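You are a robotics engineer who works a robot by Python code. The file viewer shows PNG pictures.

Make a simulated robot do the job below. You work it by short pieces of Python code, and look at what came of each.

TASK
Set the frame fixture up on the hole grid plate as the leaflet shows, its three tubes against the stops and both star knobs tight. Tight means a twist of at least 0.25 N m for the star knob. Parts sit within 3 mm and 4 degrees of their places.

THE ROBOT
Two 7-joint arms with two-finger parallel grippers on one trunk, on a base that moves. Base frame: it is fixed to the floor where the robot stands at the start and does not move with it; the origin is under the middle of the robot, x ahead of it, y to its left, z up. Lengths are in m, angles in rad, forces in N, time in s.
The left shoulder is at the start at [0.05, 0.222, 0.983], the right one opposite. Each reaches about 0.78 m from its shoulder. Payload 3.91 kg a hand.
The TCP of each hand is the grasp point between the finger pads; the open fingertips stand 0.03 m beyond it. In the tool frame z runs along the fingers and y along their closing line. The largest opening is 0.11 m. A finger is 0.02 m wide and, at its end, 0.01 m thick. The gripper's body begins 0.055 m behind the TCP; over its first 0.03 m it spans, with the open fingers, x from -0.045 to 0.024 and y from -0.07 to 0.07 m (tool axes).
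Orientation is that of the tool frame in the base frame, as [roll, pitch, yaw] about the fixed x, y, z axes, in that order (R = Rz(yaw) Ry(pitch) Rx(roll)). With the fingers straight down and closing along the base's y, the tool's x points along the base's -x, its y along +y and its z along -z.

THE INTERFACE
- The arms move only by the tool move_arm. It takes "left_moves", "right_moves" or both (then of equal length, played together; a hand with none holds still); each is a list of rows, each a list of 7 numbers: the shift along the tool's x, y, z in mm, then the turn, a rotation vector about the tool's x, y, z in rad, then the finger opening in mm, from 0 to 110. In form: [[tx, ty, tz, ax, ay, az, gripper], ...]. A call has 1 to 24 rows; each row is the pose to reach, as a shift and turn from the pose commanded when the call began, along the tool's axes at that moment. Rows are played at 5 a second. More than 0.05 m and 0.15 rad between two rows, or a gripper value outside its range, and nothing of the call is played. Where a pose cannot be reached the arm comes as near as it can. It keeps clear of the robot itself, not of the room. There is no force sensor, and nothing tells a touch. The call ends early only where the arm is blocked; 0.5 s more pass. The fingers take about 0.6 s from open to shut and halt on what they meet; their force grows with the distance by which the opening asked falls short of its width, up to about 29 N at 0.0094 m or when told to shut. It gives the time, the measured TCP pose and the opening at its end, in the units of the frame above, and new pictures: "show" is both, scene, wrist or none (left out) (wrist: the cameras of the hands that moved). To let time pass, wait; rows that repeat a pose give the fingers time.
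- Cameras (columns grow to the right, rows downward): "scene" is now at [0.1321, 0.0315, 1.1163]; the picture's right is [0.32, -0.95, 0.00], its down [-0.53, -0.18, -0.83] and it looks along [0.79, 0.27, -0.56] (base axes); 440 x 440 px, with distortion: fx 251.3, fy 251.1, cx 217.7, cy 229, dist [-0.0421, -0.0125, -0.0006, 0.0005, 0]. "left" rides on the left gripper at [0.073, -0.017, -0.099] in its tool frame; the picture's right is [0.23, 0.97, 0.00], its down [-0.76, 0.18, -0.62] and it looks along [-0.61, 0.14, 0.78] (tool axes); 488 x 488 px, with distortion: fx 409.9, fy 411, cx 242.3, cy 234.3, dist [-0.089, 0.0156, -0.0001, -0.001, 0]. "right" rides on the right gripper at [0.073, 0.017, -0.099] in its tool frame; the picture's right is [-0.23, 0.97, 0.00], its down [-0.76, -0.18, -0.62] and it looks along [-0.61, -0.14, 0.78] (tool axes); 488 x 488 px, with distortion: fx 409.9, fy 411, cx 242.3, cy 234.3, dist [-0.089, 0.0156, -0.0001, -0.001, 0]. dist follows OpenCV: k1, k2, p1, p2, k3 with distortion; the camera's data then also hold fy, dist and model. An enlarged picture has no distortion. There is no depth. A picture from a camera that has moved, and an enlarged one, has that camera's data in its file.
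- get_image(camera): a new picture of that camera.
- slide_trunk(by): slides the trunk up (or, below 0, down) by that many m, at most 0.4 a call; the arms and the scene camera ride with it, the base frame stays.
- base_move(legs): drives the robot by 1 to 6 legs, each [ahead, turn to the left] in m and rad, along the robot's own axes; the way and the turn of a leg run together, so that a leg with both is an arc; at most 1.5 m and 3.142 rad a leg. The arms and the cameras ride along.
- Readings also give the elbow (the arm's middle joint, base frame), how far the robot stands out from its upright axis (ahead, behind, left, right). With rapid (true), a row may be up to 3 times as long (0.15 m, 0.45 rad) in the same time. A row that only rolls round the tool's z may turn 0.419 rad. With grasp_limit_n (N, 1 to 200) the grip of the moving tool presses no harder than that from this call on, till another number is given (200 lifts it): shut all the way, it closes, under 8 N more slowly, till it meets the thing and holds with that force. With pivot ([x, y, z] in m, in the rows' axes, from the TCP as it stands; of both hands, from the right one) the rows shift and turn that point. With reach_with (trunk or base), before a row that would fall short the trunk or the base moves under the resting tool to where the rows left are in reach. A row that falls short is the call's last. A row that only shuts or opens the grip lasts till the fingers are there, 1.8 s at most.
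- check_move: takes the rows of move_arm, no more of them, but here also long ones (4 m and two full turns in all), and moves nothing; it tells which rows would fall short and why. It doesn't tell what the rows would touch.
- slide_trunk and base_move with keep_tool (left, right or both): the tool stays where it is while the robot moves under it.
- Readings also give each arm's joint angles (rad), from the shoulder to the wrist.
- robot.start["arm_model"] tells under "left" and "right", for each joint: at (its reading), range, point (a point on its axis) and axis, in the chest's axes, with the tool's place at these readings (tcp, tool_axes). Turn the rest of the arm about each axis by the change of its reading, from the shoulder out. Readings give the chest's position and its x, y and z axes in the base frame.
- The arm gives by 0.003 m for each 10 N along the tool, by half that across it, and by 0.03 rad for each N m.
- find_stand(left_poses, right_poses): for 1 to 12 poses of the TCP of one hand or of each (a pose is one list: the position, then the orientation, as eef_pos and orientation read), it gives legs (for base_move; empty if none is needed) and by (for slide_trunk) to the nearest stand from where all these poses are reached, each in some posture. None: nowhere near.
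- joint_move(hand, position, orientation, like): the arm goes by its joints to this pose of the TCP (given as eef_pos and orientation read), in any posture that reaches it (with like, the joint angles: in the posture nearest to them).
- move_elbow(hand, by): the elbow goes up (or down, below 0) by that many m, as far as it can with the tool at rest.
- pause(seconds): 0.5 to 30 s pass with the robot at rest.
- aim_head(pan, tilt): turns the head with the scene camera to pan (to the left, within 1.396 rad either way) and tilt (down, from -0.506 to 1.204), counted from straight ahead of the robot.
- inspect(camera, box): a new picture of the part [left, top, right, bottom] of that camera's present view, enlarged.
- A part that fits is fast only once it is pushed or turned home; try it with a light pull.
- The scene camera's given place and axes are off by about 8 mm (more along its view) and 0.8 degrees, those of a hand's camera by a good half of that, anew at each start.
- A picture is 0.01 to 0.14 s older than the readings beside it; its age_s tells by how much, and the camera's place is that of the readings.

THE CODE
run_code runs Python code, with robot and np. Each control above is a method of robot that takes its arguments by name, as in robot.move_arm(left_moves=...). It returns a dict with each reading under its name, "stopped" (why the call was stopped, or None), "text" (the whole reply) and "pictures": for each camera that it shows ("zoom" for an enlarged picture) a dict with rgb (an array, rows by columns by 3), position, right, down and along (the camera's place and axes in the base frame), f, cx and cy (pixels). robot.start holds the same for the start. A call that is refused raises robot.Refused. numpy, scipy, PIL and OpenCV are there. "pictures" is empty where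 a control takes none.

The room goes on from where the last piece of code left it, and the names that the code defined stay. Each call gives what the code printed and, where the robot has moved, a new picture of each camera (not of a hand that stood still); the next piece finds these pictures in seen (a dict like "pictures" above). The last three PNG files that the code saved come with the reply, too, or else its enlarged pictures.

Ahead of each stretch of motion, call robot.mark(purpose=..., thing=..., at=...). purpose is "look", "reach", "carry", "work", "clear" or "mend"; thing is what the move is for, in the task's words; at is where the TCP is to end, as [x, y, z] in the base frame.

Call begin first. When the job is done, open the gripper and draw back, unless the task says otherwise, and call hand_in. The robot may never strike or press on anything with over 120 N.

Request:
begin()

```text
The code runs in /workdir/runs/start0.
time: 0.0
left_eef_pos: [0.3486, 0.3129, 1.1528]
left_orientation: [-3.141, 0.0, 3.141]
left_opening: 0.11
left_joint angles: [-0.15, 2.475, 0.634, 1.384, 2.461, -1.963, 0.379]
left_elbow: [0.1038, 0.3959, 1.2199]
right_eef_pos: [0.4032, 0.0018, 1.1252]
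right_orientation: [3.14, 0.001, -3.141]
right_opening: 0.1101
right_joint angles: [2.295, 0.051, -1.513, 0.993, -0.97, 2.011, -2.04]
right_elbow: [0.277, -0.2173, 1.1805]
trunk travel left (down, up): [-0.225, 0.257]
robot x, y, heading: [-0.0012, 0.0008, 0.002]
stands out: [0.449, 0.293, 0.469, 0.293]
chest position: [0.0001, -0.0002, 0.9821]
chest axes: [[1.0, 0.0, 0.0], [0.0, 1.0, 0.0], [0.0, 0.0, 1.0]]
head pan, tilt: [0.33, 0.59]
at 0 s; pictures: scene, right, left
```

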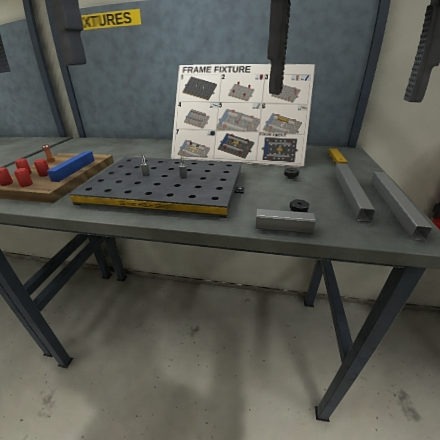

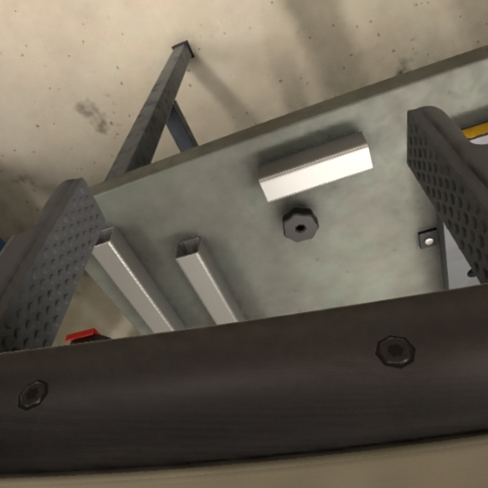

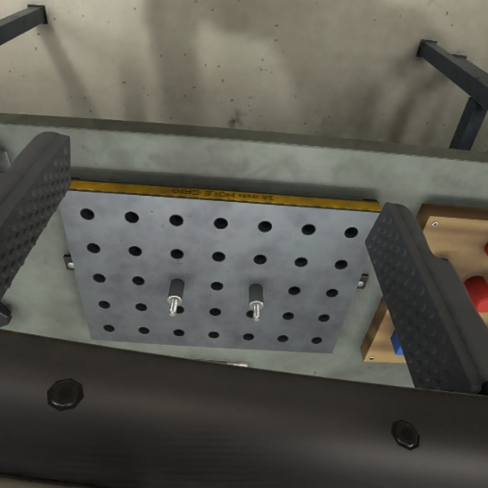

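```python
from PIL import Image
import cv2, json
print(robot.start.keys())
print({k:v for k,v in robot.start.items() if k not in('pictures',)})
def save(p,name,scale=1):
    im=Image.fromarray(np.asarray(p['rgb']).astype(np.uint8))
    if scale!=1: im=im.resize((int(im.width*scale),int(im.height*scale)),Image.LANCZOS)
    im.save(name)
r=robot.inspect(camera='scene',box=[165,55,320,175])
z=r['pictures']['zoom']; print(r['text']); print(z['rgb'].shape,{k:v for k,v in z.items() if k!='rgb'})
save(z,'leaf.png')
```

```text
dict_keys(['stopped', 'text', 'time', 'left_eef_pos', 'left_orientation', 'left_opening', 'left_joint angles', 'left_elbow', 'right_eef_pos', 'right_orientation', 'right_opening', 'right_joint angles', 'right_elbow', 'trunk travel left (down, up)', 'robot x, y, heading', 'stands out', 'chest position', 'chest axes', 'head pan, tilt', 'pictures', 'arm_model'])
{'stopped': None, 'text': 'time: 0.0\nleft_eef_pos: [0.3486, 0.3129, 1.1528]\nleft_orientation: [-3.141, 0.0, 3.141]\nleft_opening: 0.11\nleft_joint angles: [-0.15, 2.475, 0.634, 1.384, 2.461, -1.963, 0.379]\nleft_elbow: [0.1038, 0.3959, 1.2199]\nright_eef_pos: [0.4032, 0.0018, 1.1252]\nright_orientation: [3.14, 0.001, -3.141]\nright_opening: 0.1101\nright_joint angles: [2.295, 0.051, -1.513, 0.993, -0.97, 2.011, -2.04]\nright_elbow: [0.277, -0.2173, 1.1805]\ntrunk travel left (down, up): [-0.225, 0.257]\nrobot x, y, heading: [-0.0012, 0.0008, 0.002]\nstands out: [0.449, 0.293, 0.469, 0.293]\nchest position: [0.0001, -0.0002, 0.9821]\nchest axes: [[1.0, 0.0, 0.0], [0.0, 1.0, 0.0], [0.0, 0.0, 1.0]]\nhead pan, tilt: [0.33, 0.59]', 'time': 0.0, 'left_eef_pos': [0.3486, 0.3129, 1.1528], 'left_orientation': [-3.141, 0.0, 3.141], 'left_opening': 0.11, 'left_joint angles': [-0.15, 2.475, 0.634, 1.384, 2.461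, -1.963, 0.379], 'left_elbow': [0.1038, 0.3959, 1.2199], 'right_eef_pos': [0.4032, 0.0018, 1.1252], 'right_orientation': [3.14, 0.001, -3.141], 'right_opening': 0.1101, 'right_joint angles': [2.295, 0.051, -1.513, 0.993, -0.97, 2.011, -2.04], 'right_elbow': [0.277, -0.2173, 1.1805], 'trunk travel left (down, up)': [-0.225, 0.257], 'robot x, y, heading': [-0.0012, 0.0008, 0.002], 'stands out': [0.449, 0.293, 0.469, 0.293], 'chest position': [0.0001, -0.0002, 0.9821], 'chest axes': [[1.0, 0.0, 0.0], [0.0, 1.0, 0.0], [0.0, 0.0, 1.0]], 'head pan, tilt': [0.33, 0.59], 'arm_model': {'left': {'at': [-0.1501, 2.47435, 0.63425, 1.38317, 2.46091, -1.96315, 0.37926], 'range': [[-1.15192, 2.96706], [-0.40143, 2.56563], [-2.56563, 2.56563], [0.03491, 2.51327], [-2.86234, 2.86234], [-2.00713, 2.00713], [-3.00197, 3.00197]], 'point': [[0.05, 0.1578, 0.0], [0.05, 0.2222, 0.0], [0.0605, 0.2775, 0.0693], [0.102, 0.3971, 0.236], [0.1802, 0.3795, 0.2856], [0.3483, 0.3125, 0.3606], [0.3483, 0.3125, 0.3056]], 'axis': [[0.0, -1.0, 0.0], [0.9888, 0.0, -0.1495], [-0.1175, -0.6188, -0.7767], [0.5113, 0.6328, -0.5815], [-0.8583, 0.3419, -0.3826], [-0.3701, -0.929, 0.0], [-0.0003, 0.0001, 1.0]], 'slides': [False, False, False, False, False, False, False], 'tcp': [0.3484, 0.3125, 0.1706], 'tool_axes': [[-1.0, -0.0002, -0.0003], [-0.0002, 1.0, -0.0001], [0.0003, -0.0001, -1.0]]}, 'right': {'at': [2.29441, 0.05131, -1.51372, 0.99239, -0.97005, 2.00992, -2.04099], 'range': [[-1.15192, 2.96706], [-0.40143, 2.56563], [-2.56563, 2.56563], [0.03491, 2.51327], [-2.86234, 2.86234], [-2.00713, 2.00713], [-3.00197, 3.00197]], 'point': [[0.05, -0.1578, 0.0], [0.05, -0.2222, 0.0], [0.1168, -0.2268, 0.059], [0.2727, -0.2176, 0.1983], [0.323, -0.155, 0.2478], [0.4032, 0.003, 0.3312], [0.4033, 0.0031, 0.2762]], 'axis':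 [[0.0, -1.0, 0.0], [0.6621, 0.0, -0.7494], [0.7484, -0.0513, 0.6612], [-0.6632, -0.057, 0.7463], [0.4096, 0.8069, 0.4257], [-0.8916, 0.4528, -0.0003], [0.0005, 0.0004, -1.0]], 'slides': [False, False, False, False, False, False, False], 'tcp': [0.4033, 0.0031, 0.1412], 'tool_axes': [[-1.0, -0.0003, -0.0005], [-0.0003, 1.0, 0.0004], [0.0005, 0.0004, -1.0]]}}}
2.75 times; it has an f, cx and cy of its own
(440, 440, 3) {'position': array([0.1321, 0.0315, 1.1163]), 'right': array([ 0.3237, -0.9462,  0.    ]), 'down': array([-0.5269, -0.1803, -0.8306]), 'along': array([ 0.7859,  0.2689, -0.5569]), 'f': 691.2, 'cx': 149.0, 'cy': 542.2, 'age_s': 0.034}
at 0 s; pictures: leaf.png
```

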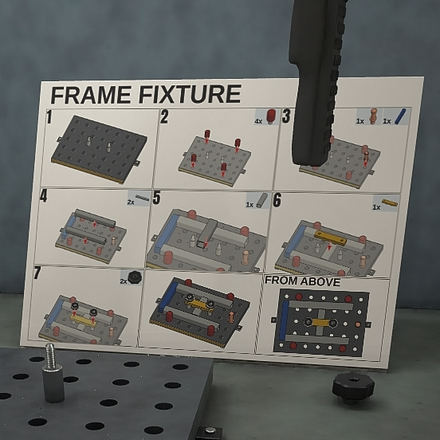

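```python
def zoom(cam,box,name=None,scale=2):
    r=robot.inspect(camera=cam,box=[int(round(b)) for b in box]); z=r['pictures']['zoom']
    if name: save(z,name,scale)
    return z
zoom('scene',[255,125,310,170],'a.png')
zoom('scene',[210,125,265,170],'b.png')
zoom('scene',[170,120,225,168],'c.png')
```

```text
at 0 s; pictures: a.png, b.png, c.png
```

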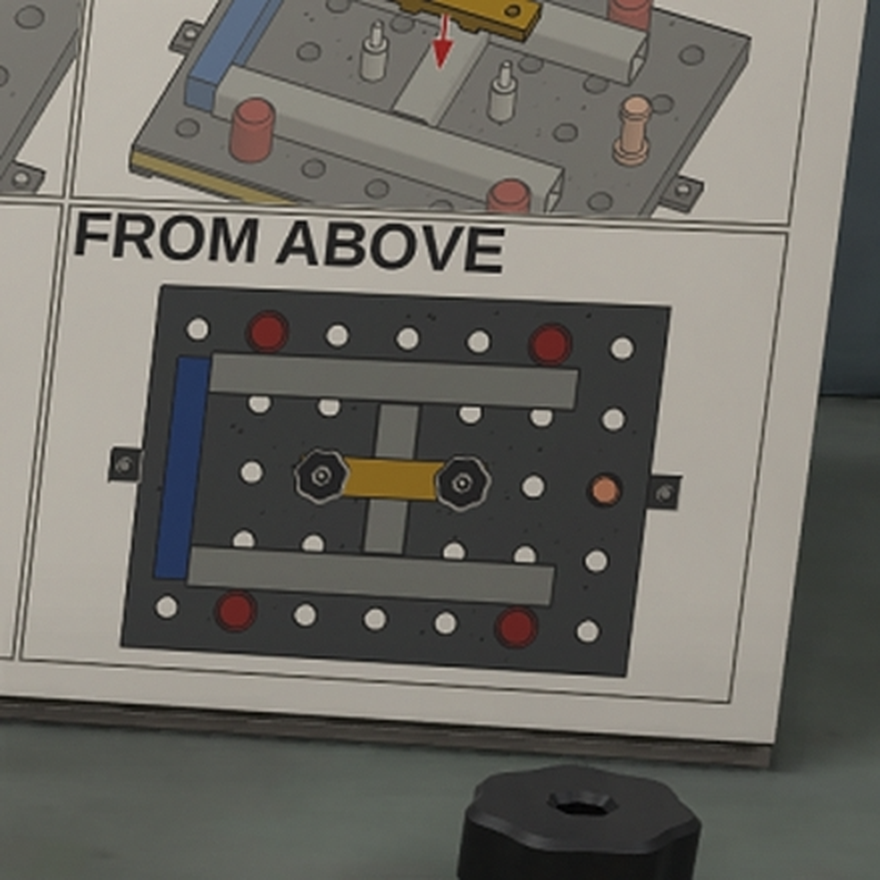

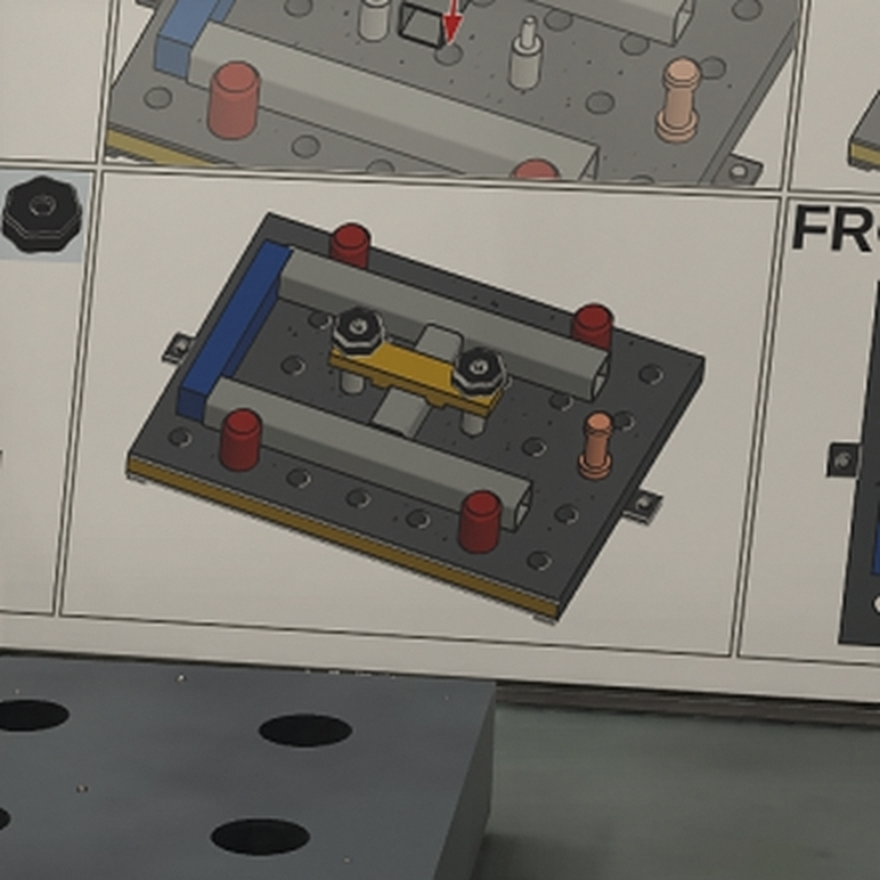

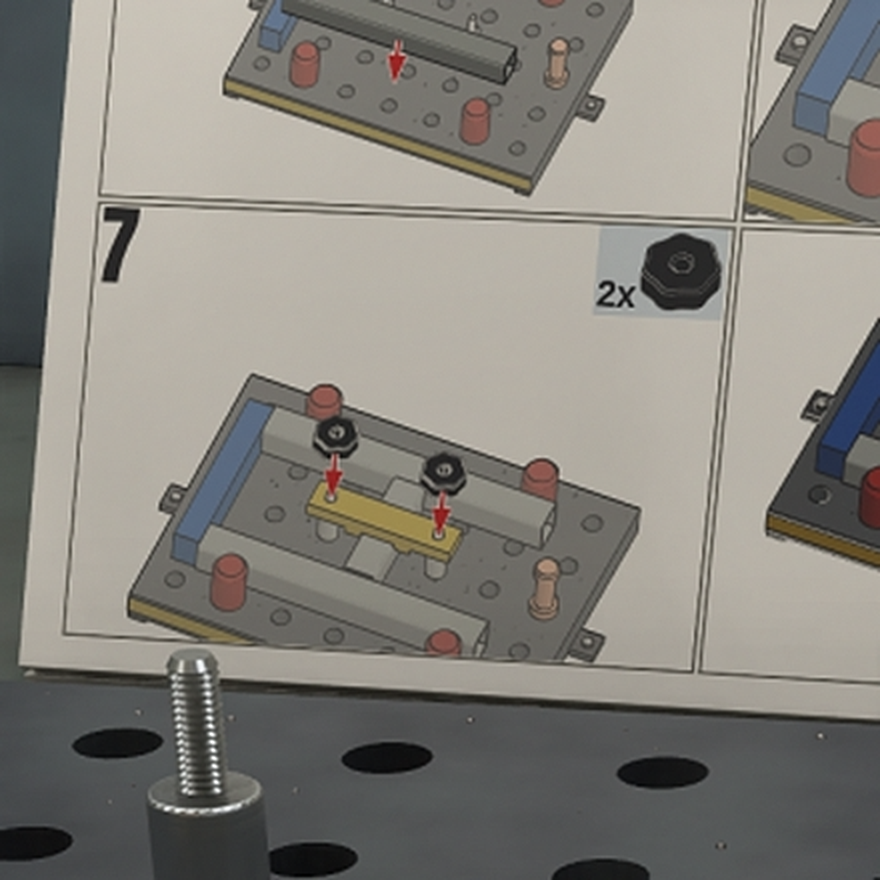

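```python
zoom('scene',[176,72,222,112],'a.png')
zoom('scene',[217,70,265,112],'b.png')
zoom('scene',[262,70,312,112],'c.png')
```

```text
at 0 s; pictures: a.png, b.png, c.png
```

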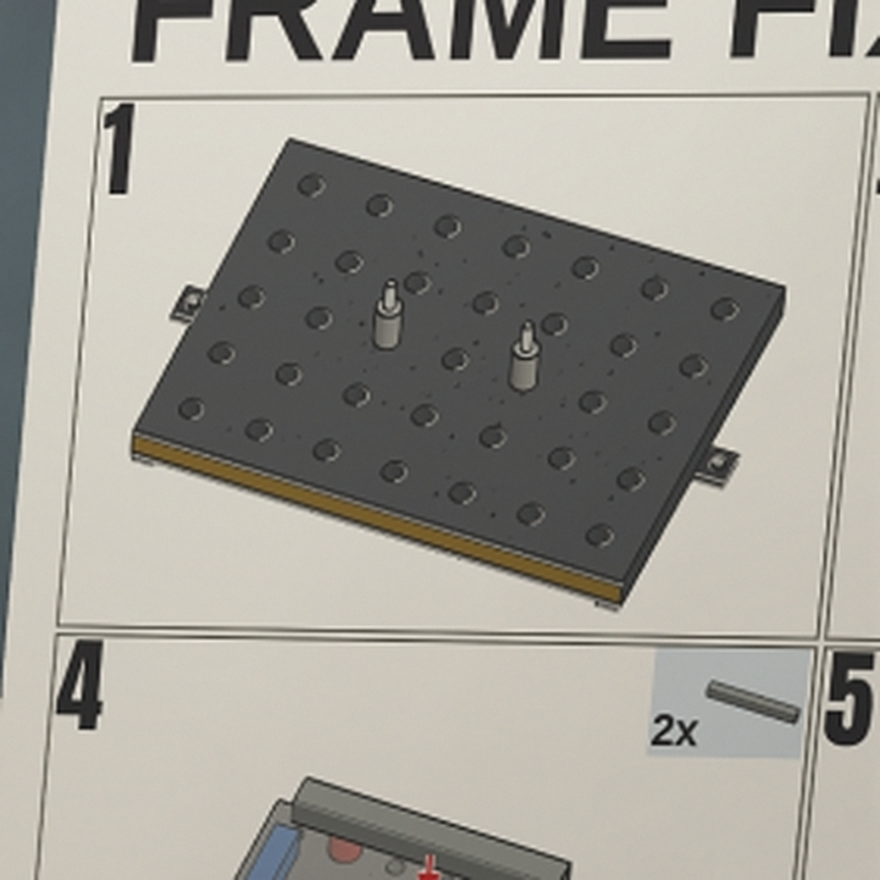

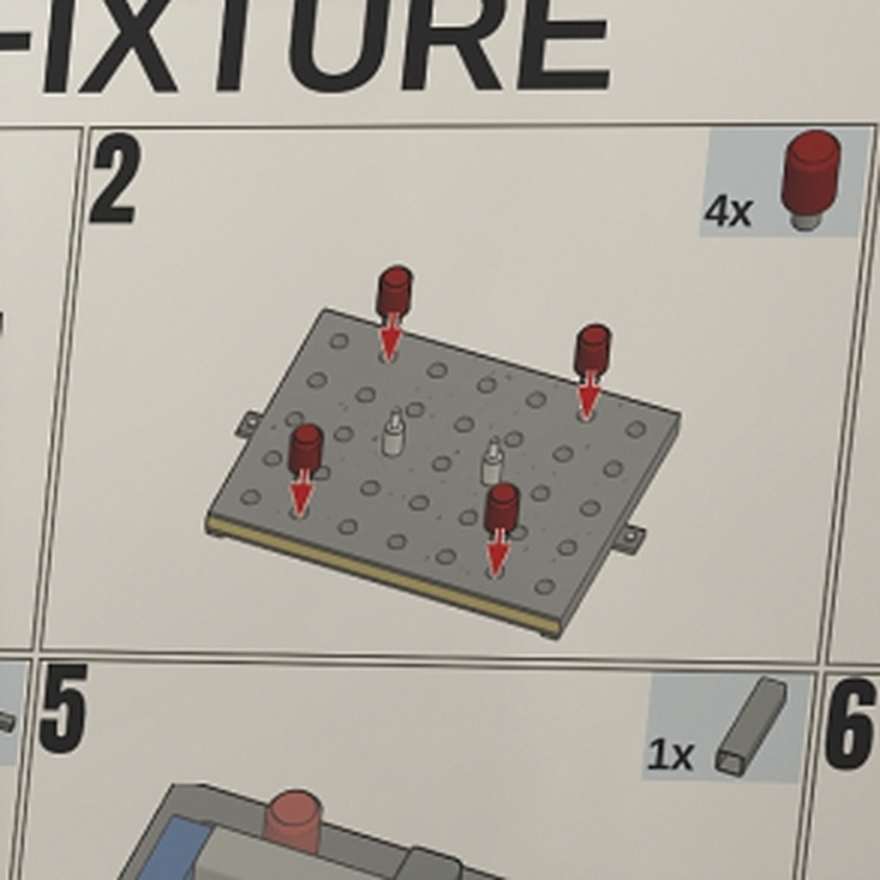

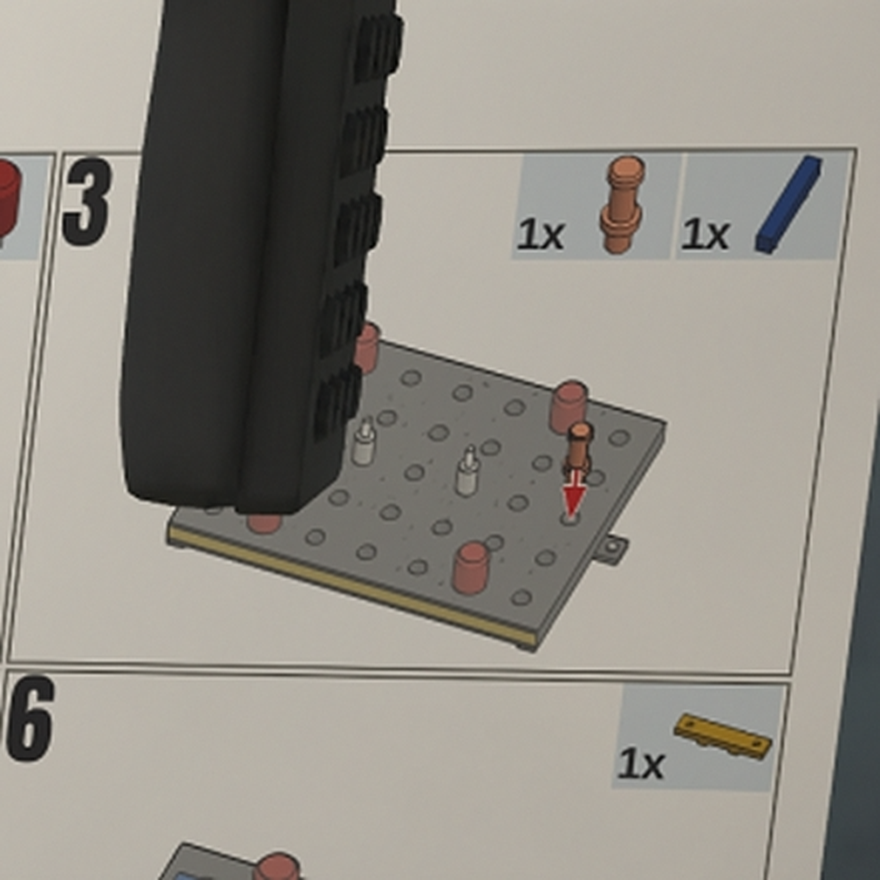

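```python
zoom('scene',[174,97,220,137],'a.png')
zoom('scene',[215,97,265,139],'b.png')
zoom('scene',[260,97,310,139],'c.png')
```

```text
at 0 s; pictures: a.png, b.png, c.png
```

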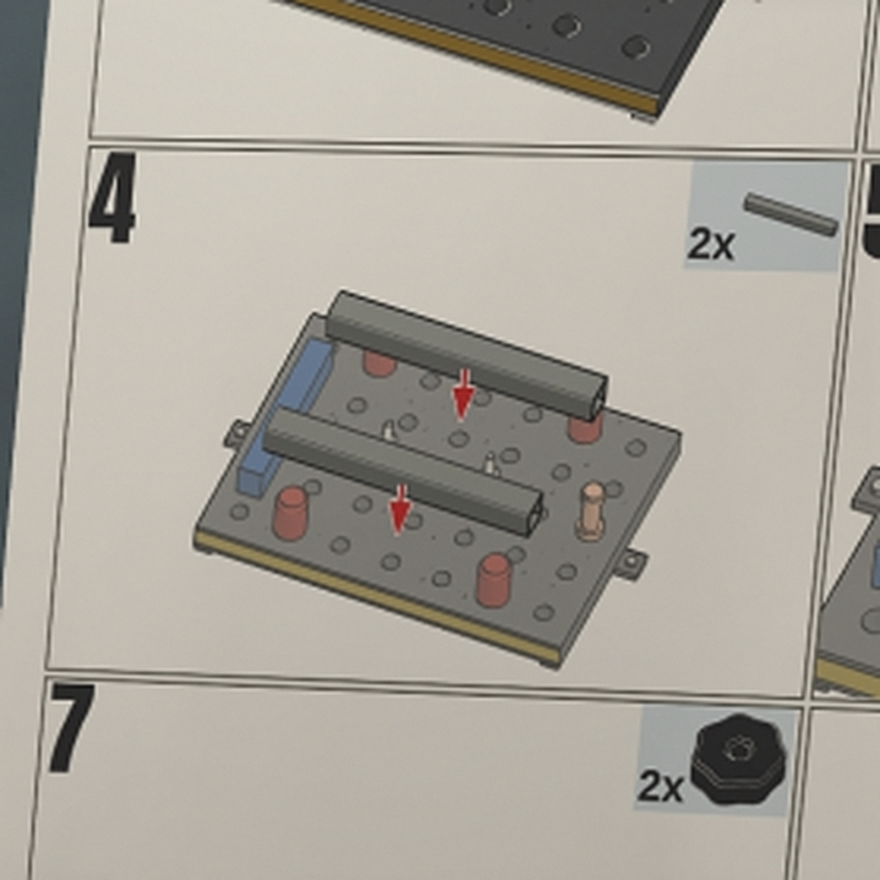

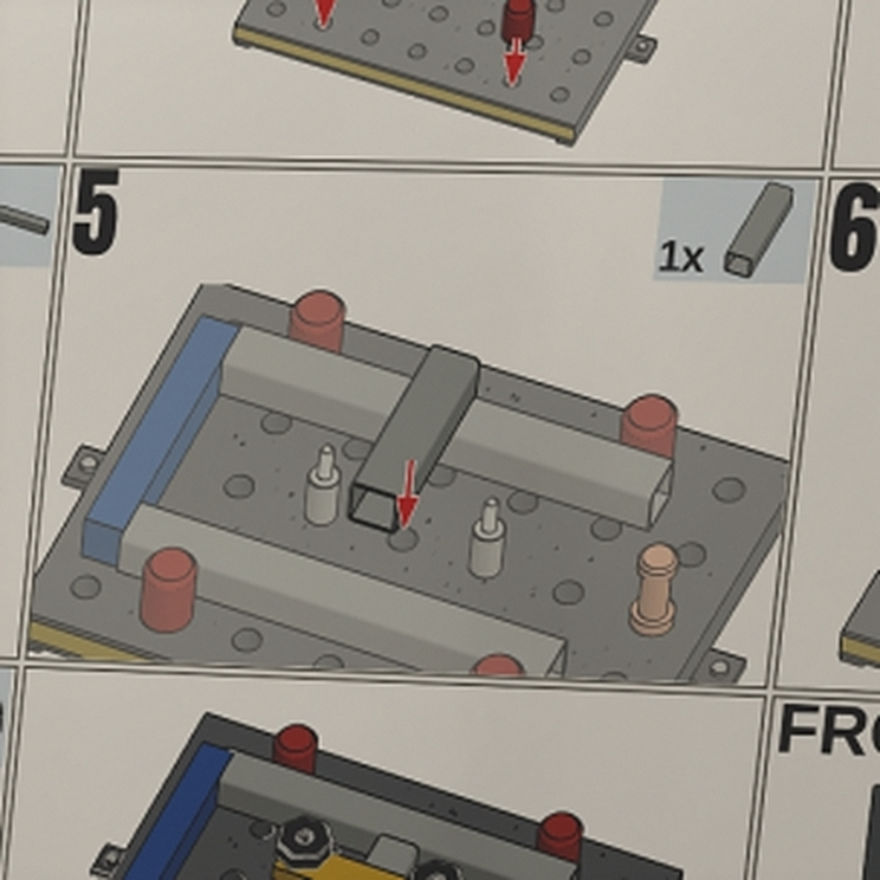

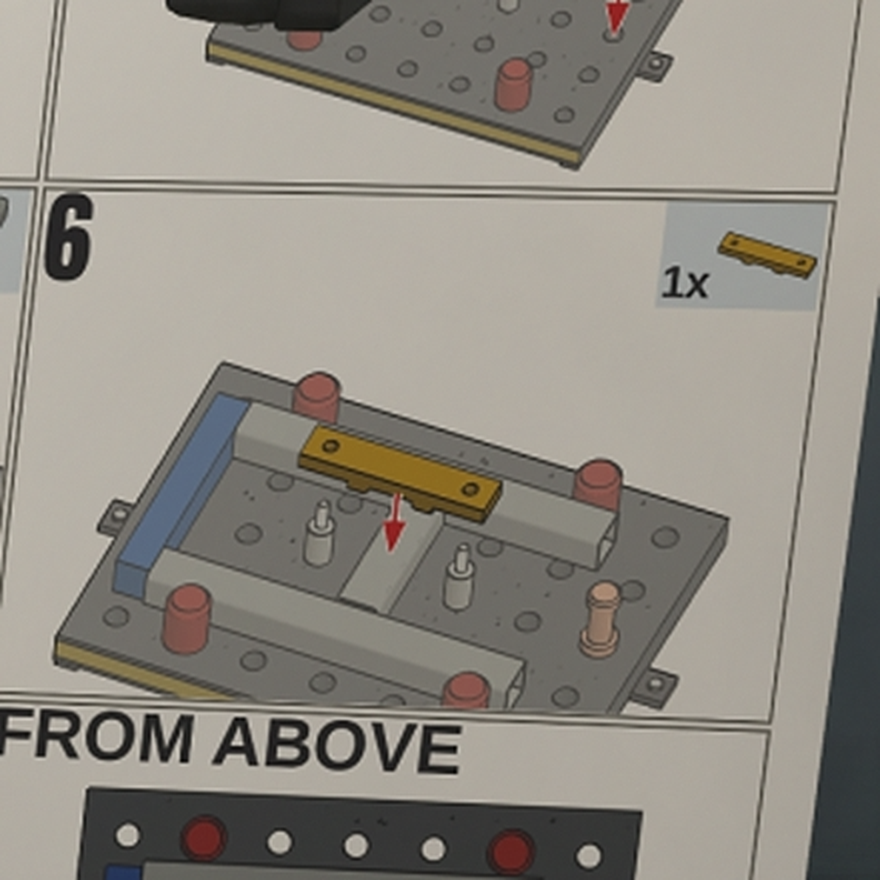

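```python
zoom('scene',[0,120,115,220],'a.png')
zoom('scene',[65,125,255,235],'b.png')
zoom('scene',[245,125,440,260],'c.png')
```

```text
at 0 s; pictures: a.png, b.png, c.png
```

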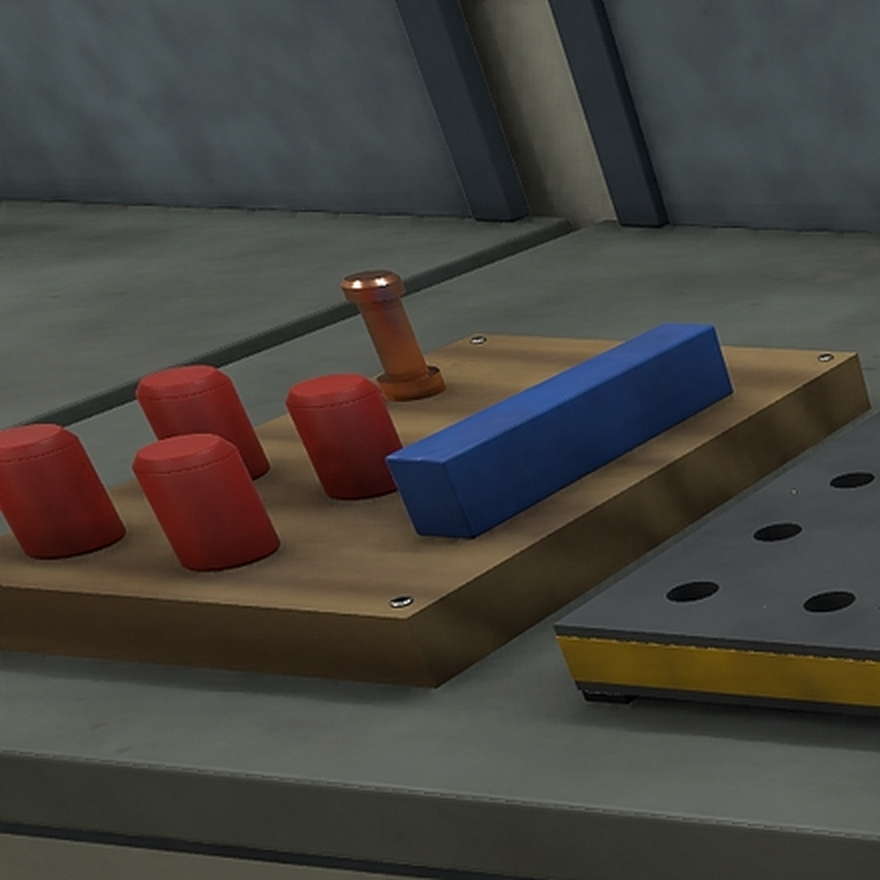

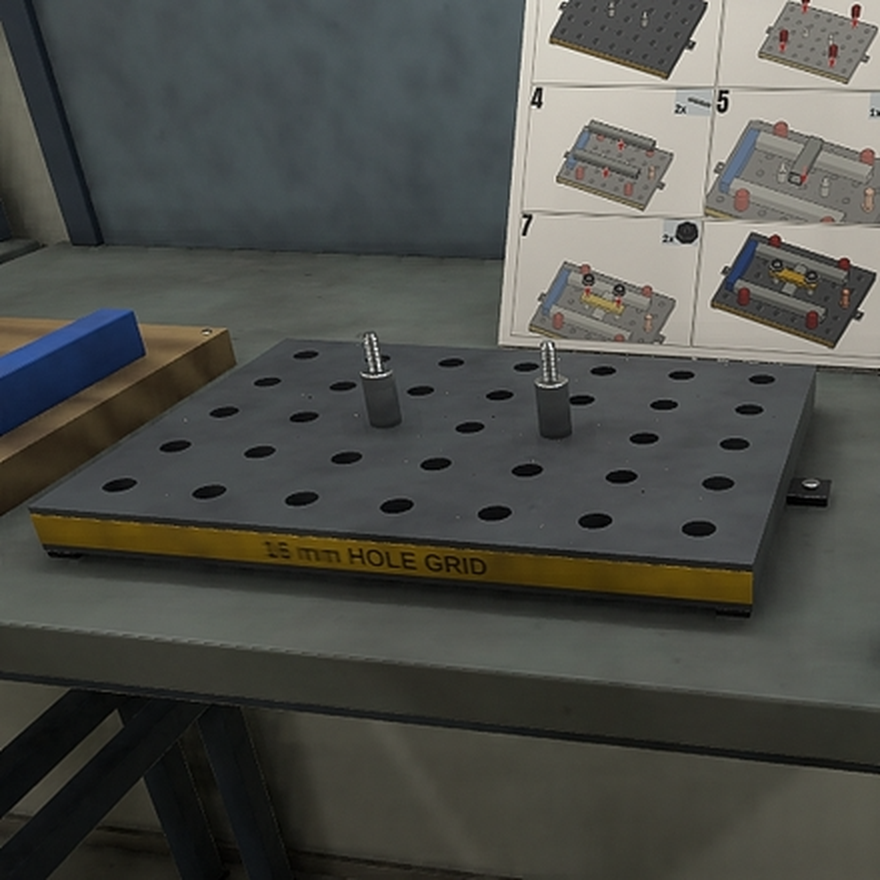

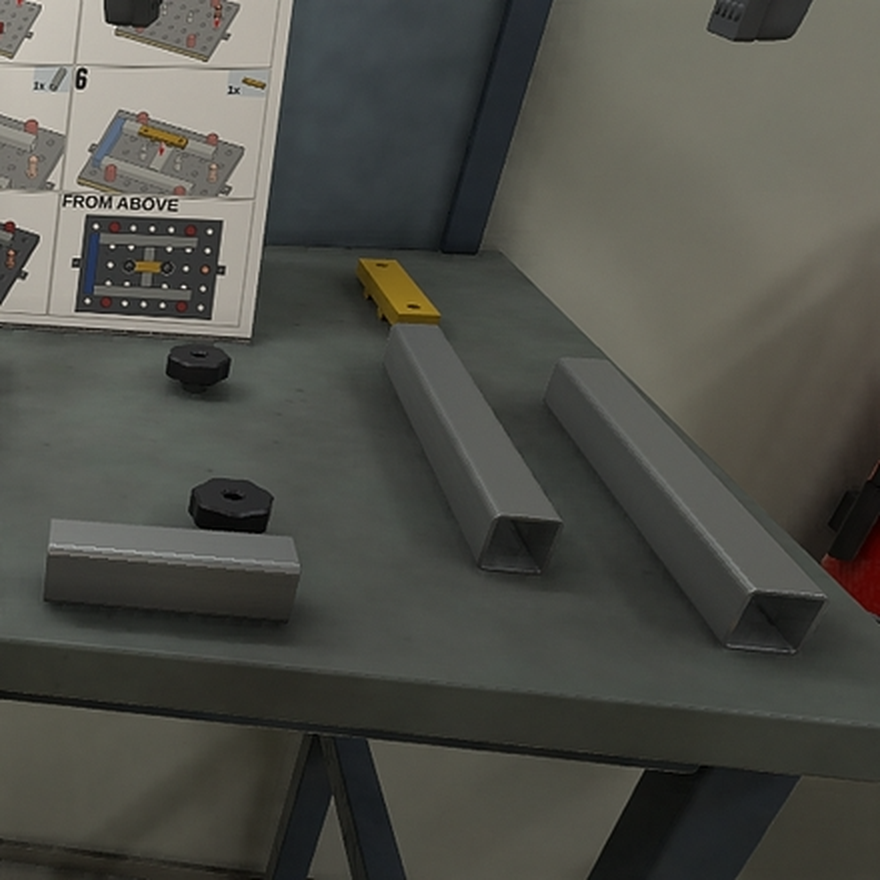

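```python
from scipy.spatial.transform import Rotation as Rot
from scipy.optimize import least_squares
S=robot.start
for c,p in S['pictures'].items(): print(c,{k:v for k,v in p.items() if k!='rgb'})
zl=zoom('left',[40,130,400,400],'a.png')
zl2=zoom('left',[340,170,488,390],'b.png')
zr=zoom('right',[60,110,460,350],'c.png')
print({k:v for k,v in zl.items() if k!='rgb'},zl['rgb'].shape)
```

```text
scene {'position': array([0.1321, 0.0315, 1.1163]), 'right': array([ 0.3237, -0.9462,  0.    ]), 'down': array([-0.5269, -0.1803, -0.8306]), 'along': array([ 0.7859,  0.2689, -0.5569]), 'f': 251.3, 'cx': 217.7, 'cy': 229.0, 'fy': 251.1, 'dist': array([-0.0421, -0.0125, -0.0006,  0.0005,  0.    ]), 'model': 'radial', 'age_s': 0.034}
right {'position': array([0.3295, 0.0197, 1.2216]), 'right': array([ 2.252e-01,  9.743e-01, -9.000e-04]), 'down': array([ 0.7618, -0.1755,  0.6235]), 'along': array([ 0.6073, -0.1411, -0.7818]), 'f': 409.9, 'cx': 242.3, 'cy': 234.3, 'fy': 411.0, 'dist': array([-0.089 ,  0.0156, -0.0001, -0.001 ,  0.    ]), 'model': 'radial', 'age_s': 0.028}
left {'position': array([0.2759, 0.2963, 1.2517]), 'right': array([-2.273e-01,  9.738e-01, -7.000e-04]), 'down': array([0.7626, 0.1785, 0.6217]), 'along': array([ 0.6056,  0.1408, -0.7832]), 'f': 409.9, 'cx': 242.3, 'cy': 234.3, 'fy': 411.0, 'dist': array([-0.089 ,  0.0156, -0.0001, -0.001 ,  0.    ]), 'model': 'radial', 'age_s': 0.055}
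{'position': array([0.2759, 0.2963, 1.2517]), 'right': array([-2.273e-01,  9.738e-01, -7.000e-04]), 'down': array([0.7626, 0.1785, 0.6217]), 'along': array([ 0.6056,  0.1408, -0.7832]), 'f': 537.9, 'cx': 274.6, 'cy': 201.6, 'age_s': 0.055} (488, 488, 3)
at 0 s; pictures: a.png, b.png, c.png
```

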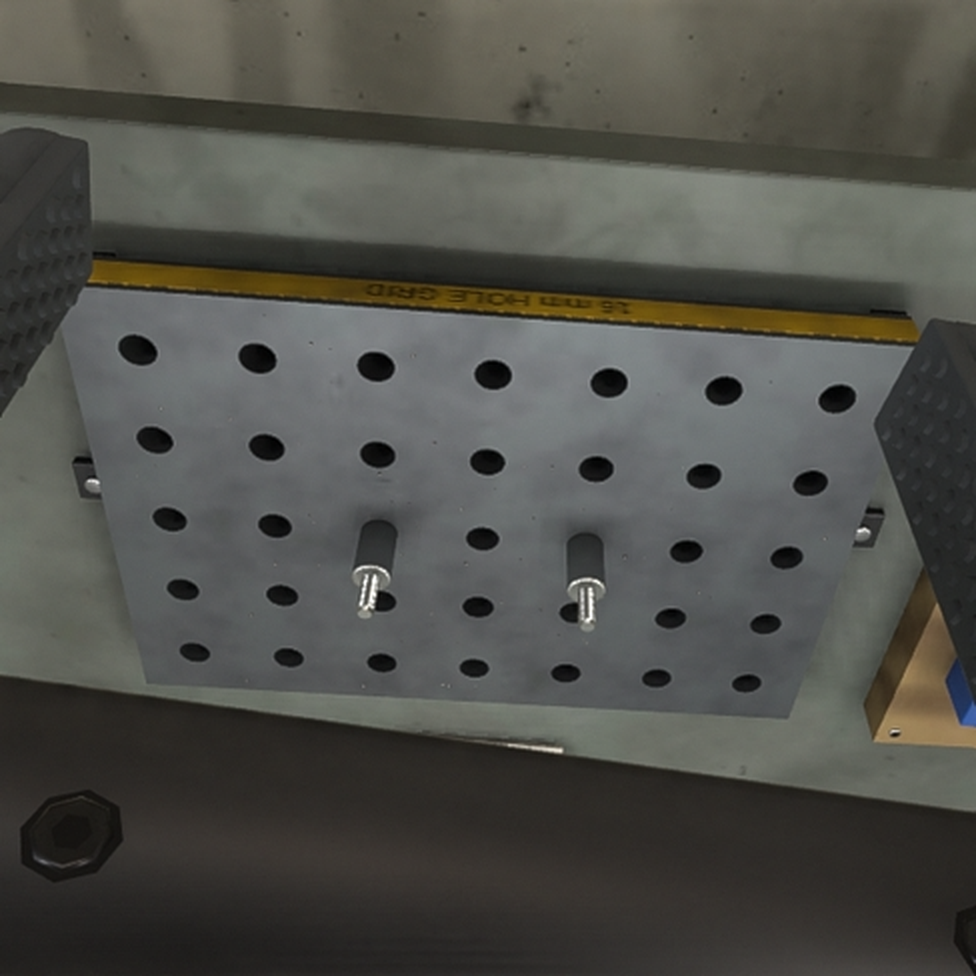

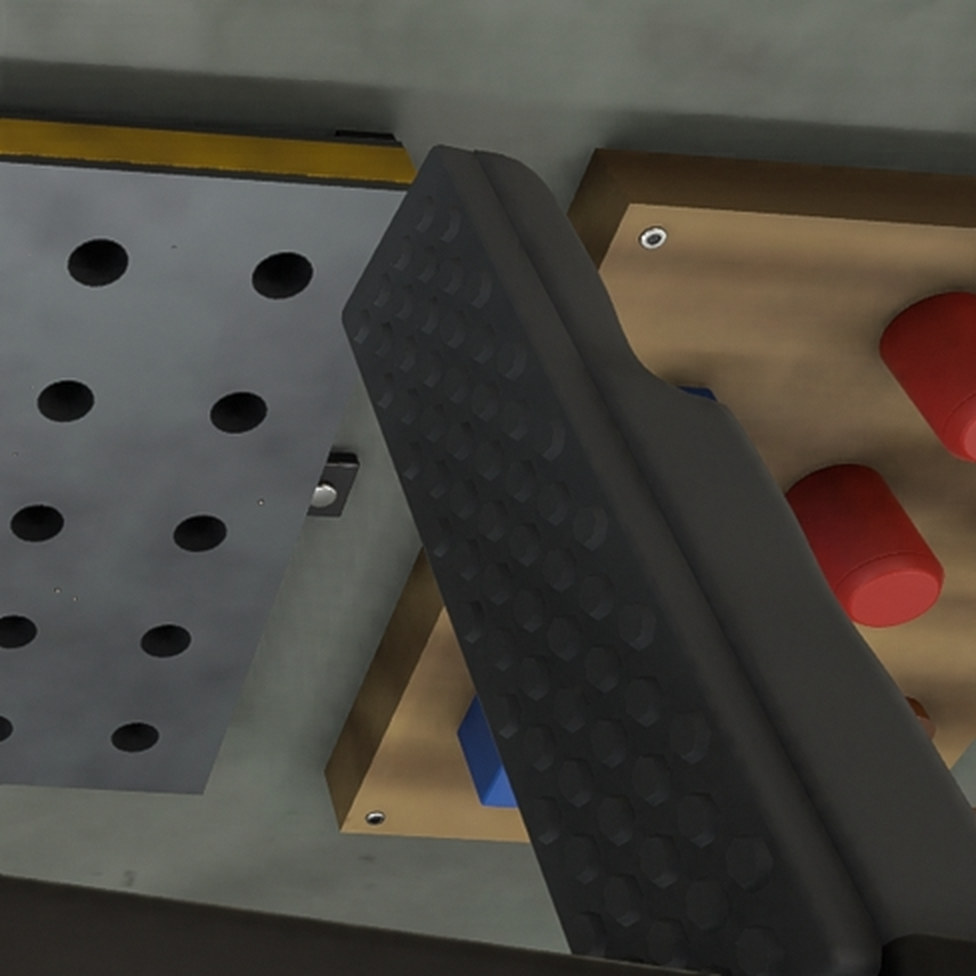

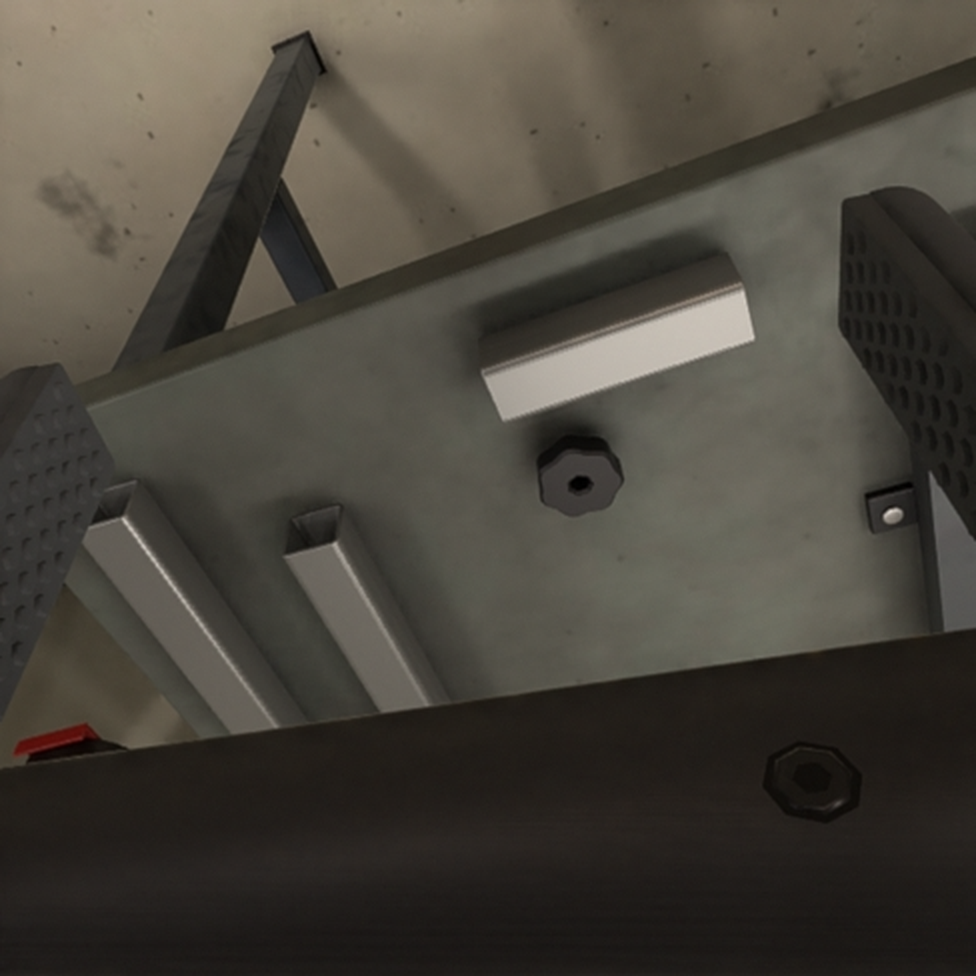

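```python
from scipy import ndimage as ndi
def camR(p): return np.array([p['right'],p['down'],p['along']],float)
def ray(p,u,v):
    if 'dist' in p and p.get('dist') is not None:
        K=np.array([[p['f'],0,p['cx']],[0,p.get('fy',p['f']),p['cy']],[0,0,1.]])
        x,y=cv2.undistortPointsIter(np.array([[[u,v]]],float),K,np.array(p['dist'],float),None,None,(3,50,1e-9))[0,0]
    else: x,y=(u-p['cx'])/p['f'],(v-p['cy'])/p['f']
    d=camR(p).T@np.array([x,y,1.]); return np.array(p['position'],float),d/np.linalg.norm(d)
def hit(p,u,v,z):
    o,d=ray(p,u,v); return o+d*(z-o[2])/d[2]
def proj(p,P):
    P=np.atleast_2d(P); q=(P-np.array(p['position']))@camR(p).T
    x=q[:,0]/q[:,2]; y=q[:,1]/q[:,2]
    if 'dist' in p and p.get('dist') is not None:
        k1,k2,p1,p2,k3=p['dist']; r2=x*x+y*y; f=1+k1*r2+k2*r2*r2+k3*r2**3
        x,y=x*f+2*p1*x*y+p2*(r2+2*x*x), y*f+p1*(r2+2*y*y)+2*p2*x*y
    return np.c_[p['f']*x+p['cx'],p.get('fy',p['f'])*y+p['cy']]
def tri(rays):
    A=np.zeros((3,3));b=np.zeros(3)
    for o,d in rays:
        M=np.eye(3)-np.outer(d,d);A+=M;b+=M@o
    P=np.linalg.solve(A,b)
    return P,[round(1000*np.linalg.norm((np.eye(3)-np.outer(d,d))@(P-o)),1) for o,d in rays]
def blob(p,u,v,rad):
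    # centre of a dark blob near (u,v)
    g=np.asarray(p['rgb']).astype(float).mean(2)
    u0,v0=int(round(u)),int(round(v)); r=int(rad)
    if u0-r<0 or v0-r<0 or u0+r>=g.shape[1] or v0+r>=g.shape[0]: return None
    w=g[v0-r:v0+r+1,u0-r:u0+r+1]
    bg=np.median(np.r_[w[0],w[-1],w[:,0],w[:,-1]]); lo=np.percentile(w[r-2:r+3,r-2:r+3],30)
    if lo>0.65*bg: return None
    m=w<(bg+lo)/2*1.05
    lab,n=ndi.label(m); l=lab[r,r]
    if l==0: return None
    m=ndi.binary_fill_holes(lab==l)
    if m[0].any() or m[-1].any() or m[:,0].any() or m[:,-1].any(): return None
    ys,xs=np.nonzero(m); return np.array([xs.mean()+u0-r,ys.mean()+v0-r,m.sum()])
# (col i: 0 at robot's left ... 6 right ; row j: 0 front ... 4 back)
Hl=cv2.findHomography(np.array([[6,0],[0,0],[0,4],[6,4]],float),np.array([[138,349],[837,398],[747,683],[194,652]],float)/2)[0]
zs=zoom('scene',[65,125,255,235])
Hs=cv2.findHomography(np.array([[6,0],[0,0],[0,4],[6,4]],float),np.array([[699,528],[120,485],[305,355],[762,379]],float)/2)[0]
obsL={};obsS={}
for i in range(7):
    for j in range(5):
        if (i,j) in[(2,2),(4,2),(2,3),(4,3),(1,4),(1,3),(3,4)]: continue
        for H,p,o,rad in((Hl,zl,obsL,14),(Hs,zs,obsS,12)):
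            q=H@[i,j,1];b=blob(p,q[0]/q[2],q[1]/q[2],rad)
            if b is not None:o[(i,j)]=b
print(len(obsL),len(obsS))
def grid(x,i,j):
    c,s=np.cos(x[3]),np.sin(x[3]); a=(j-2)*x[4]; b=-(i-3)*x[4]
    return np.array([x[0]+c*a-s*b,x[1]+s*a+c*b,x[2]])
def res(x):
    r=[]
    for p,o in((zl,obsL),(zs,obsS)):
        for k,b in o.items(): r+=list(proj(p,grid(x,*k))[0]-b[:2])
    return np.array(r)
f=least_squares(res,[0.6,0.3,0.85,0,0.05]);print(f.x,np.std(f.fun))
for pitch in (0.05,):
  for p,o in((zl,obsL),(zs,obsS)):
    g=least_squares(lambda x:np.concatenate([proj(p,grid(np.r_[x,pitch],*k))[0]-b[:2] for k,b in o.items()]),f.x[:4]);print(g.x,np.std(g.fun))
    obj=np.array([[(k[1]-2)*pitch,-(k[0]-3)*pitch,0] for k in o]);img=np.array([b[:2] for b in o.values()])
    K=np.array([[p['f'],0,p['cx']],[0,p['f'],p['cy']],[0,0,1.]])
    ok,rv,tv=cv2.solvePnP(obj,img,K,None,flags=cv2.SOLVEPNP_IPPE); rv,tv=cv2.solvePnPRefineLM(obj,img,K,None,rv,tv)
    Rw=camR(p).T@cv2.Rodrigues(rv)[0]; print(' pnp',camR(p).T@tv.ravel()+p['position'],np.degrees(Rot.from_matrix(Rw).as_euler('xyz')),np.std(cv2.projectPoints(obj,rv,tv,K,None)[0][:,0]-img))
```

```text
28 28
[0.65450502 0.35078005 0.87727403 0.14497163 0.05023784] 1.2108308264428402
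[0.65010641 0.34970585 0.88273087 0.14354063] 0.13936020027409998
 pnp [0.65009329 0.34967528 0.88279407] [ 1.78889769e-01 -1.46848328e-03  8.31287289e+00] 0.06222473778182824
[0.65842928 0.35419652 0.87436905 0.15157782] 0.7327990103617923
 pnp [0.6574905  0.35368995 0.87491285] [-0.62108531 -0.45494081  8.31187239] 0.08867607407584199
at 0 s; pictures: 018_zoom.png
```

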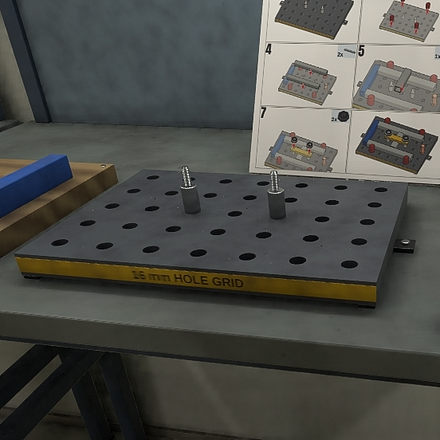

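```python
np.set_printoptions(precision=4,suppress=True,linewidth=160)
PITCH=0.05
def pnp(p,o):
    obj=np.array([[(k[1]-2)*PITCH,-(k[0]-3)*PITCH,0] for k in o]);img=np.array([b[:2] for b in o.values()])
    K=np.array([[p['f'],0,p['cx']],[0,p['f'],p['cy']],[0,0,1.]])
    ok,rv,tv=cv2.solvePnP(obj,img,K,None,flags=cv2.SOLVEPNP_IPPE); rv,tv=cv2.solvePnPRefineLM(obj,img,K,None,rv,tv)
    return cv2.Rodrigues(rv)[0],tv.ravel()
PL=np.array([0.6501,0.3497,0.8828]); PYAW=np.radians(8.31)
def Rz(a): return Rot.from_euler('z',a).as_matrix()
Rc,tc=pnp(zs,obsS)
Rsc=Rc@Rz(PYAW).T; psc=PL-Rsc.T@tc
print(psc, zs['position'])
def fixs(p):
    q=dict(p);q['position']=psc;q['right'],q['down'],q['along']=Rsc;return q
def tp(P): return Rz(PYAW).T@(np.array(P)-PL)   # plate frame
zs_=fixs(zs); za=fixs(zoom('scene',[0,120,115,220])); zc=fixs(zoom('scene',[245,125,440,260]))
def T(*a):
    P,e=tri([ray(p,u/2,v/2) for p,u,v in a]); return P,tp(P)*1000,e
print('stud L top',T((zs_,371,334),(zl,587,623)))
print('stud R top',T((zs_,547,344),(zl,366,611)))
print('stud L shoulder',T((zs_,377,373),(zl,586,588)))
print('stud R shoulder',T((zs_,551,382),(zl,372,576)))
print('screw R',T((zs_,811,483),(zl,93,485),(zr,893,515)))
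print('tray screw FR',T((za,401,601),(zl2,653,238)))
print('tray screw BR',T((za,825,357),(zl2,375,818)))
print('tray corner FR bottom',T((za,437,687),(zl2,596,150)))
print('red top',T((za,331,387),(zl2,893,597)))
print('blue far right top',T((za,714,325),(zl2,482,805)))
print('knob1 top',T((zc,233,495),(zr,580,484)))
print('short tube back L top',T((zc,51,520),(zr,754,340)))
print('short tube back R top',T((zc,292,537),(zr,505,420)))
print('tube A top L',T((zc,496,514),(zr,337,541)))
print('tube A top R',T((zc,563,521),(zr,285,556)))
print('tube B top L',T((zc,752,591),(zr,127,516)))
```

```text
[0.127  0.0252 1.126 ] [0.1321 0.0315 1.1163]
stud L top (array([0.6437, 0.3991, 0.932 ]), array([ 0.7879, 49.8014, 49.1956]), [np.float64(0.6), np.float64(0.6)])
stud R top (array([0.6585, 0.3008, 0.9315]), array([  1.2037, -49.6301,  48.6767]), [np.float64(0.2), np.float64(0.2)])
stud L shoulder (array([0.6438, 0.3995, 0.9104]), array([ 1.0031, 50.1998, 27.6426]), [np.float64(0.2), np.float64(0.2)])
stud R shoulder (array([0.6584, 0.3006, 0.9107]), array([  1.1578, -49.7531,  27.8575]), [np.float64(0.3), np.float64(0.3)])
screw R (array([0.6687, 0.1606, 0.8666]), array([  -8.8996, -189.7659,  -16.1507]), [np.float64(3.4), np.float64(3.6), np.float64(4.7)])
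tray screw FR (array([0.4977, 0.5769, 0.88  ]), array([-117.9527,  246.8718,   -2.7758]), [np.float64(0.1), np.float64(0.1)])
tray screw BR (array([0.7567, 0.615 , 0.8798]), array([143.7788, 247.104 ,  -2.9803]), [np.float64(0.1), np.float64(0.1)])
tray corner FR bottom (array([0.4899, 0.5662, 0.8532]), array([-127.1883,  237.4196,  -29.6078]), [np.float64(0.2), np.float64(0.2)])
red top (array([0.5762, 0.6817, 0.9173]), array([-25.1243, 339.1768,  34.4855]), [np.float64(0.4), np.float64(0.4)])
blue far right top (array([0.705 , 0.6215, 0.9086]), array([ 93.5779, 261.0068,  25.8054]), [np.float64(0.1), np.float64(0.1)])
knob1 top (array([0.5949, 0.0178, 0.8872]), array([-102.6354, -320.4158,    4.3952]), [np.float64(2.0), np.float64(2.0)])
short tube back L top (array([0.5357, 0.0924, 0.8932]), array([-150.4184, -238.0816,   10.4286]), [np.float64(2.0), np.float64(2.0)])
short tube back R top (array([ 0.5497, -0.0077,  0.8944]), array([-150.9609, -339.115 ,   11.5648]), [np.float64(2.4), np.float64(2.4)])
tube A top L (array([ 0.5971, -0.0923,  0.8942]), array([-116.3405, -429.6986,   11.4167]), [np.float64(1.7), np.float64(1.7)])
tube A top R (array([ 0.6017, -0.1191,  0.8928]), array([-115.6765, -456.8381,    9.9893]), [np.float64(2.2), np.float64(2.2)])
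tube B top L (array([ 0.5641, -0.1796,  0.8921]), array([-161.6131, -511.285 ,    9.2599]), [np.float64(2.0), np.float64(2.0)])
at 0 s; pictures: 019_zoom.png, 020_zoom.png
```

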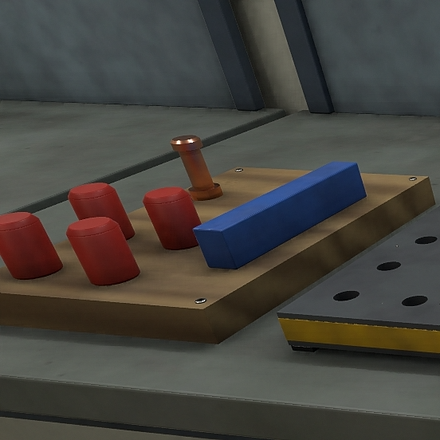

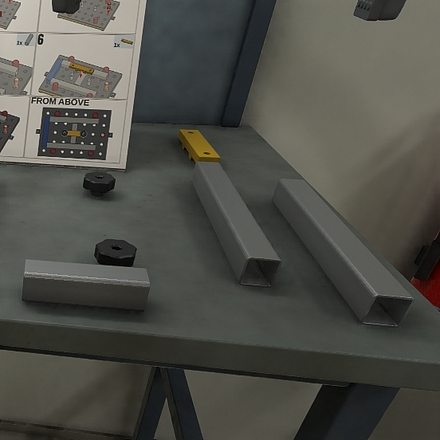

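```python
def Hp(p,u,v,h,s=2): return tp(hit(p,u/s,v/s,PL[2]+h/1000))*1000
for n,a in dict(
 shortFLb=(zc,44,601,-30),shortFRb=(zc,290,620,-30),shortFLt=(zc,47,551,0),shortFRt=(zc,300,569,0),shortBLt=(zc,51,520,0),shortBRt=(zc,292,537,0),
 A_FLb=(zc,478,571,-30),A_FRb=(zc,542,574,-30),A_FLt=(zc,495,514,0),A_FRt=(zc,564,518,0),A_BLt=(zc,391,325,0),A_BRt=(zc,440,325,0),
 B_FLb=(zc,723,648,-30),B_FRb=(zc,797,653,-30),B_FLt=(zc,751,590,0),B_FRt=(zc,828,595,0),B_BLt=(zc,556,358,0),B_BRt=(zc,609,360,0),
 k1=(zc,233,495,-5),k2=(zc,199,353,-5),clampH1=(zc,414,306,-14),clampH2=(zc,382,265,-14),
 edge1=(zc,0,638,-30),edge2=(zc,870,722,-30),edge3=(za,0,750,-30),backR=(zc,498,250,-30),leafR=(zc,250,341,-30),leafL=(zs_,498,346,-30),
 r1=(za,331,387,35),r2=(za,180,378,35),r3=(za,180,448,35),r4=(za,25,436,35),cu=(za,372,278,45),cub=(za,412,385,-3),
 blueFRt=(za,443,461,25),blueFLt=(za,387,458,25),blueBRt=(za,714,325,25),blueBLt=(za,667,323,25),blueFRb=(za,473,537,-3),blueBRb=(za,733,391,-3),
 plFL=(zs_,29,509,0),plFR=(zs_,752,564,0),plBR=(zs_,815,366,0),plBL=(zs_,283,339,0)).items():
    print(n,Hp(*a).round(1))
```

```text
shortFLb [-155.2 -240.1  -30. ]
shortFRb [-152.3 -348.7  -30. ]
shortFLt [-160.6 -239.6    0. ]
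shortFRt [-157.8 -346.2    0. ]
shortBLt [-132.8 -239.8    0. ]
shortBRt [-130.7 -346.3    0. ]
A_FLb [ -95.7 -441.   -30. ]
A_FRb [ -93.5 -469.8  -30. ]
A_FLt [ -94.1 -440.3    0. ]
A_FRt [ -93.  -469.9    0. ]
A_BLt [ 161.7 -444.4    0. ]
A_BRt [ 166.4 -475.6    0. ]
B_FLb [-143.3 -526.2  -30. ]
B_FRb [-142.  -554.9  -30. ]
B_FLt [-144.3 -524.4    0. ]
B_FRt [-143.2 -553.     0. ]
B_BLt [ 115.8 -530.2    0. ]
B_BRt [ 117.2 -560.2    0. ]
k1 [ -85.  -325.4   -5. ]
k2 [ 105.1 -319.9   -5. ]
clampH1 [ 247.5 -480.1  -14. ]
clampH2 [ 347.6 -476.9  -14. ]
edge1 [-187.4 -223.   -30. ]
edge2 [-186.4 -559.8  -30. ]
edge3 [-187.3  347.2  -30. ]
backR [ 464.7 -599.1  -30. ]
leafR [ 201.9 -364.4  -30. ]
leafL [220.8  64.3 -30. ]
r1 [-26.  337.6  35. ]
r2 [-25.6 404.3  35. ]
r3 [-90.5 339.9  35. ]
r4 [-88.7 405.4  35. ]
cu [ 75.4 403.5  45. ]
cub [ 80.1 409.7  -3. ]
blueFRt [-64.4 262.6  25. ]
blueFLt [-64.9 284.8  25. ]
blueBRt [ 96.3 262.9  25. ]
blueBLt [ 95.9 285.1  25. ]
blueFRb [-65.8 261.5  -3. ]
blueBRb [ 94.2 261.6  -3. ]
plFL [-132.7  176.4    0. ]
plFR [-130.1 -180.1    0. ]
plBR [ 127.4 -179.9    0. ]
plBL [126.8 179.6   0. ]
at 0 s; pictures: none, as the robot has not moved
```

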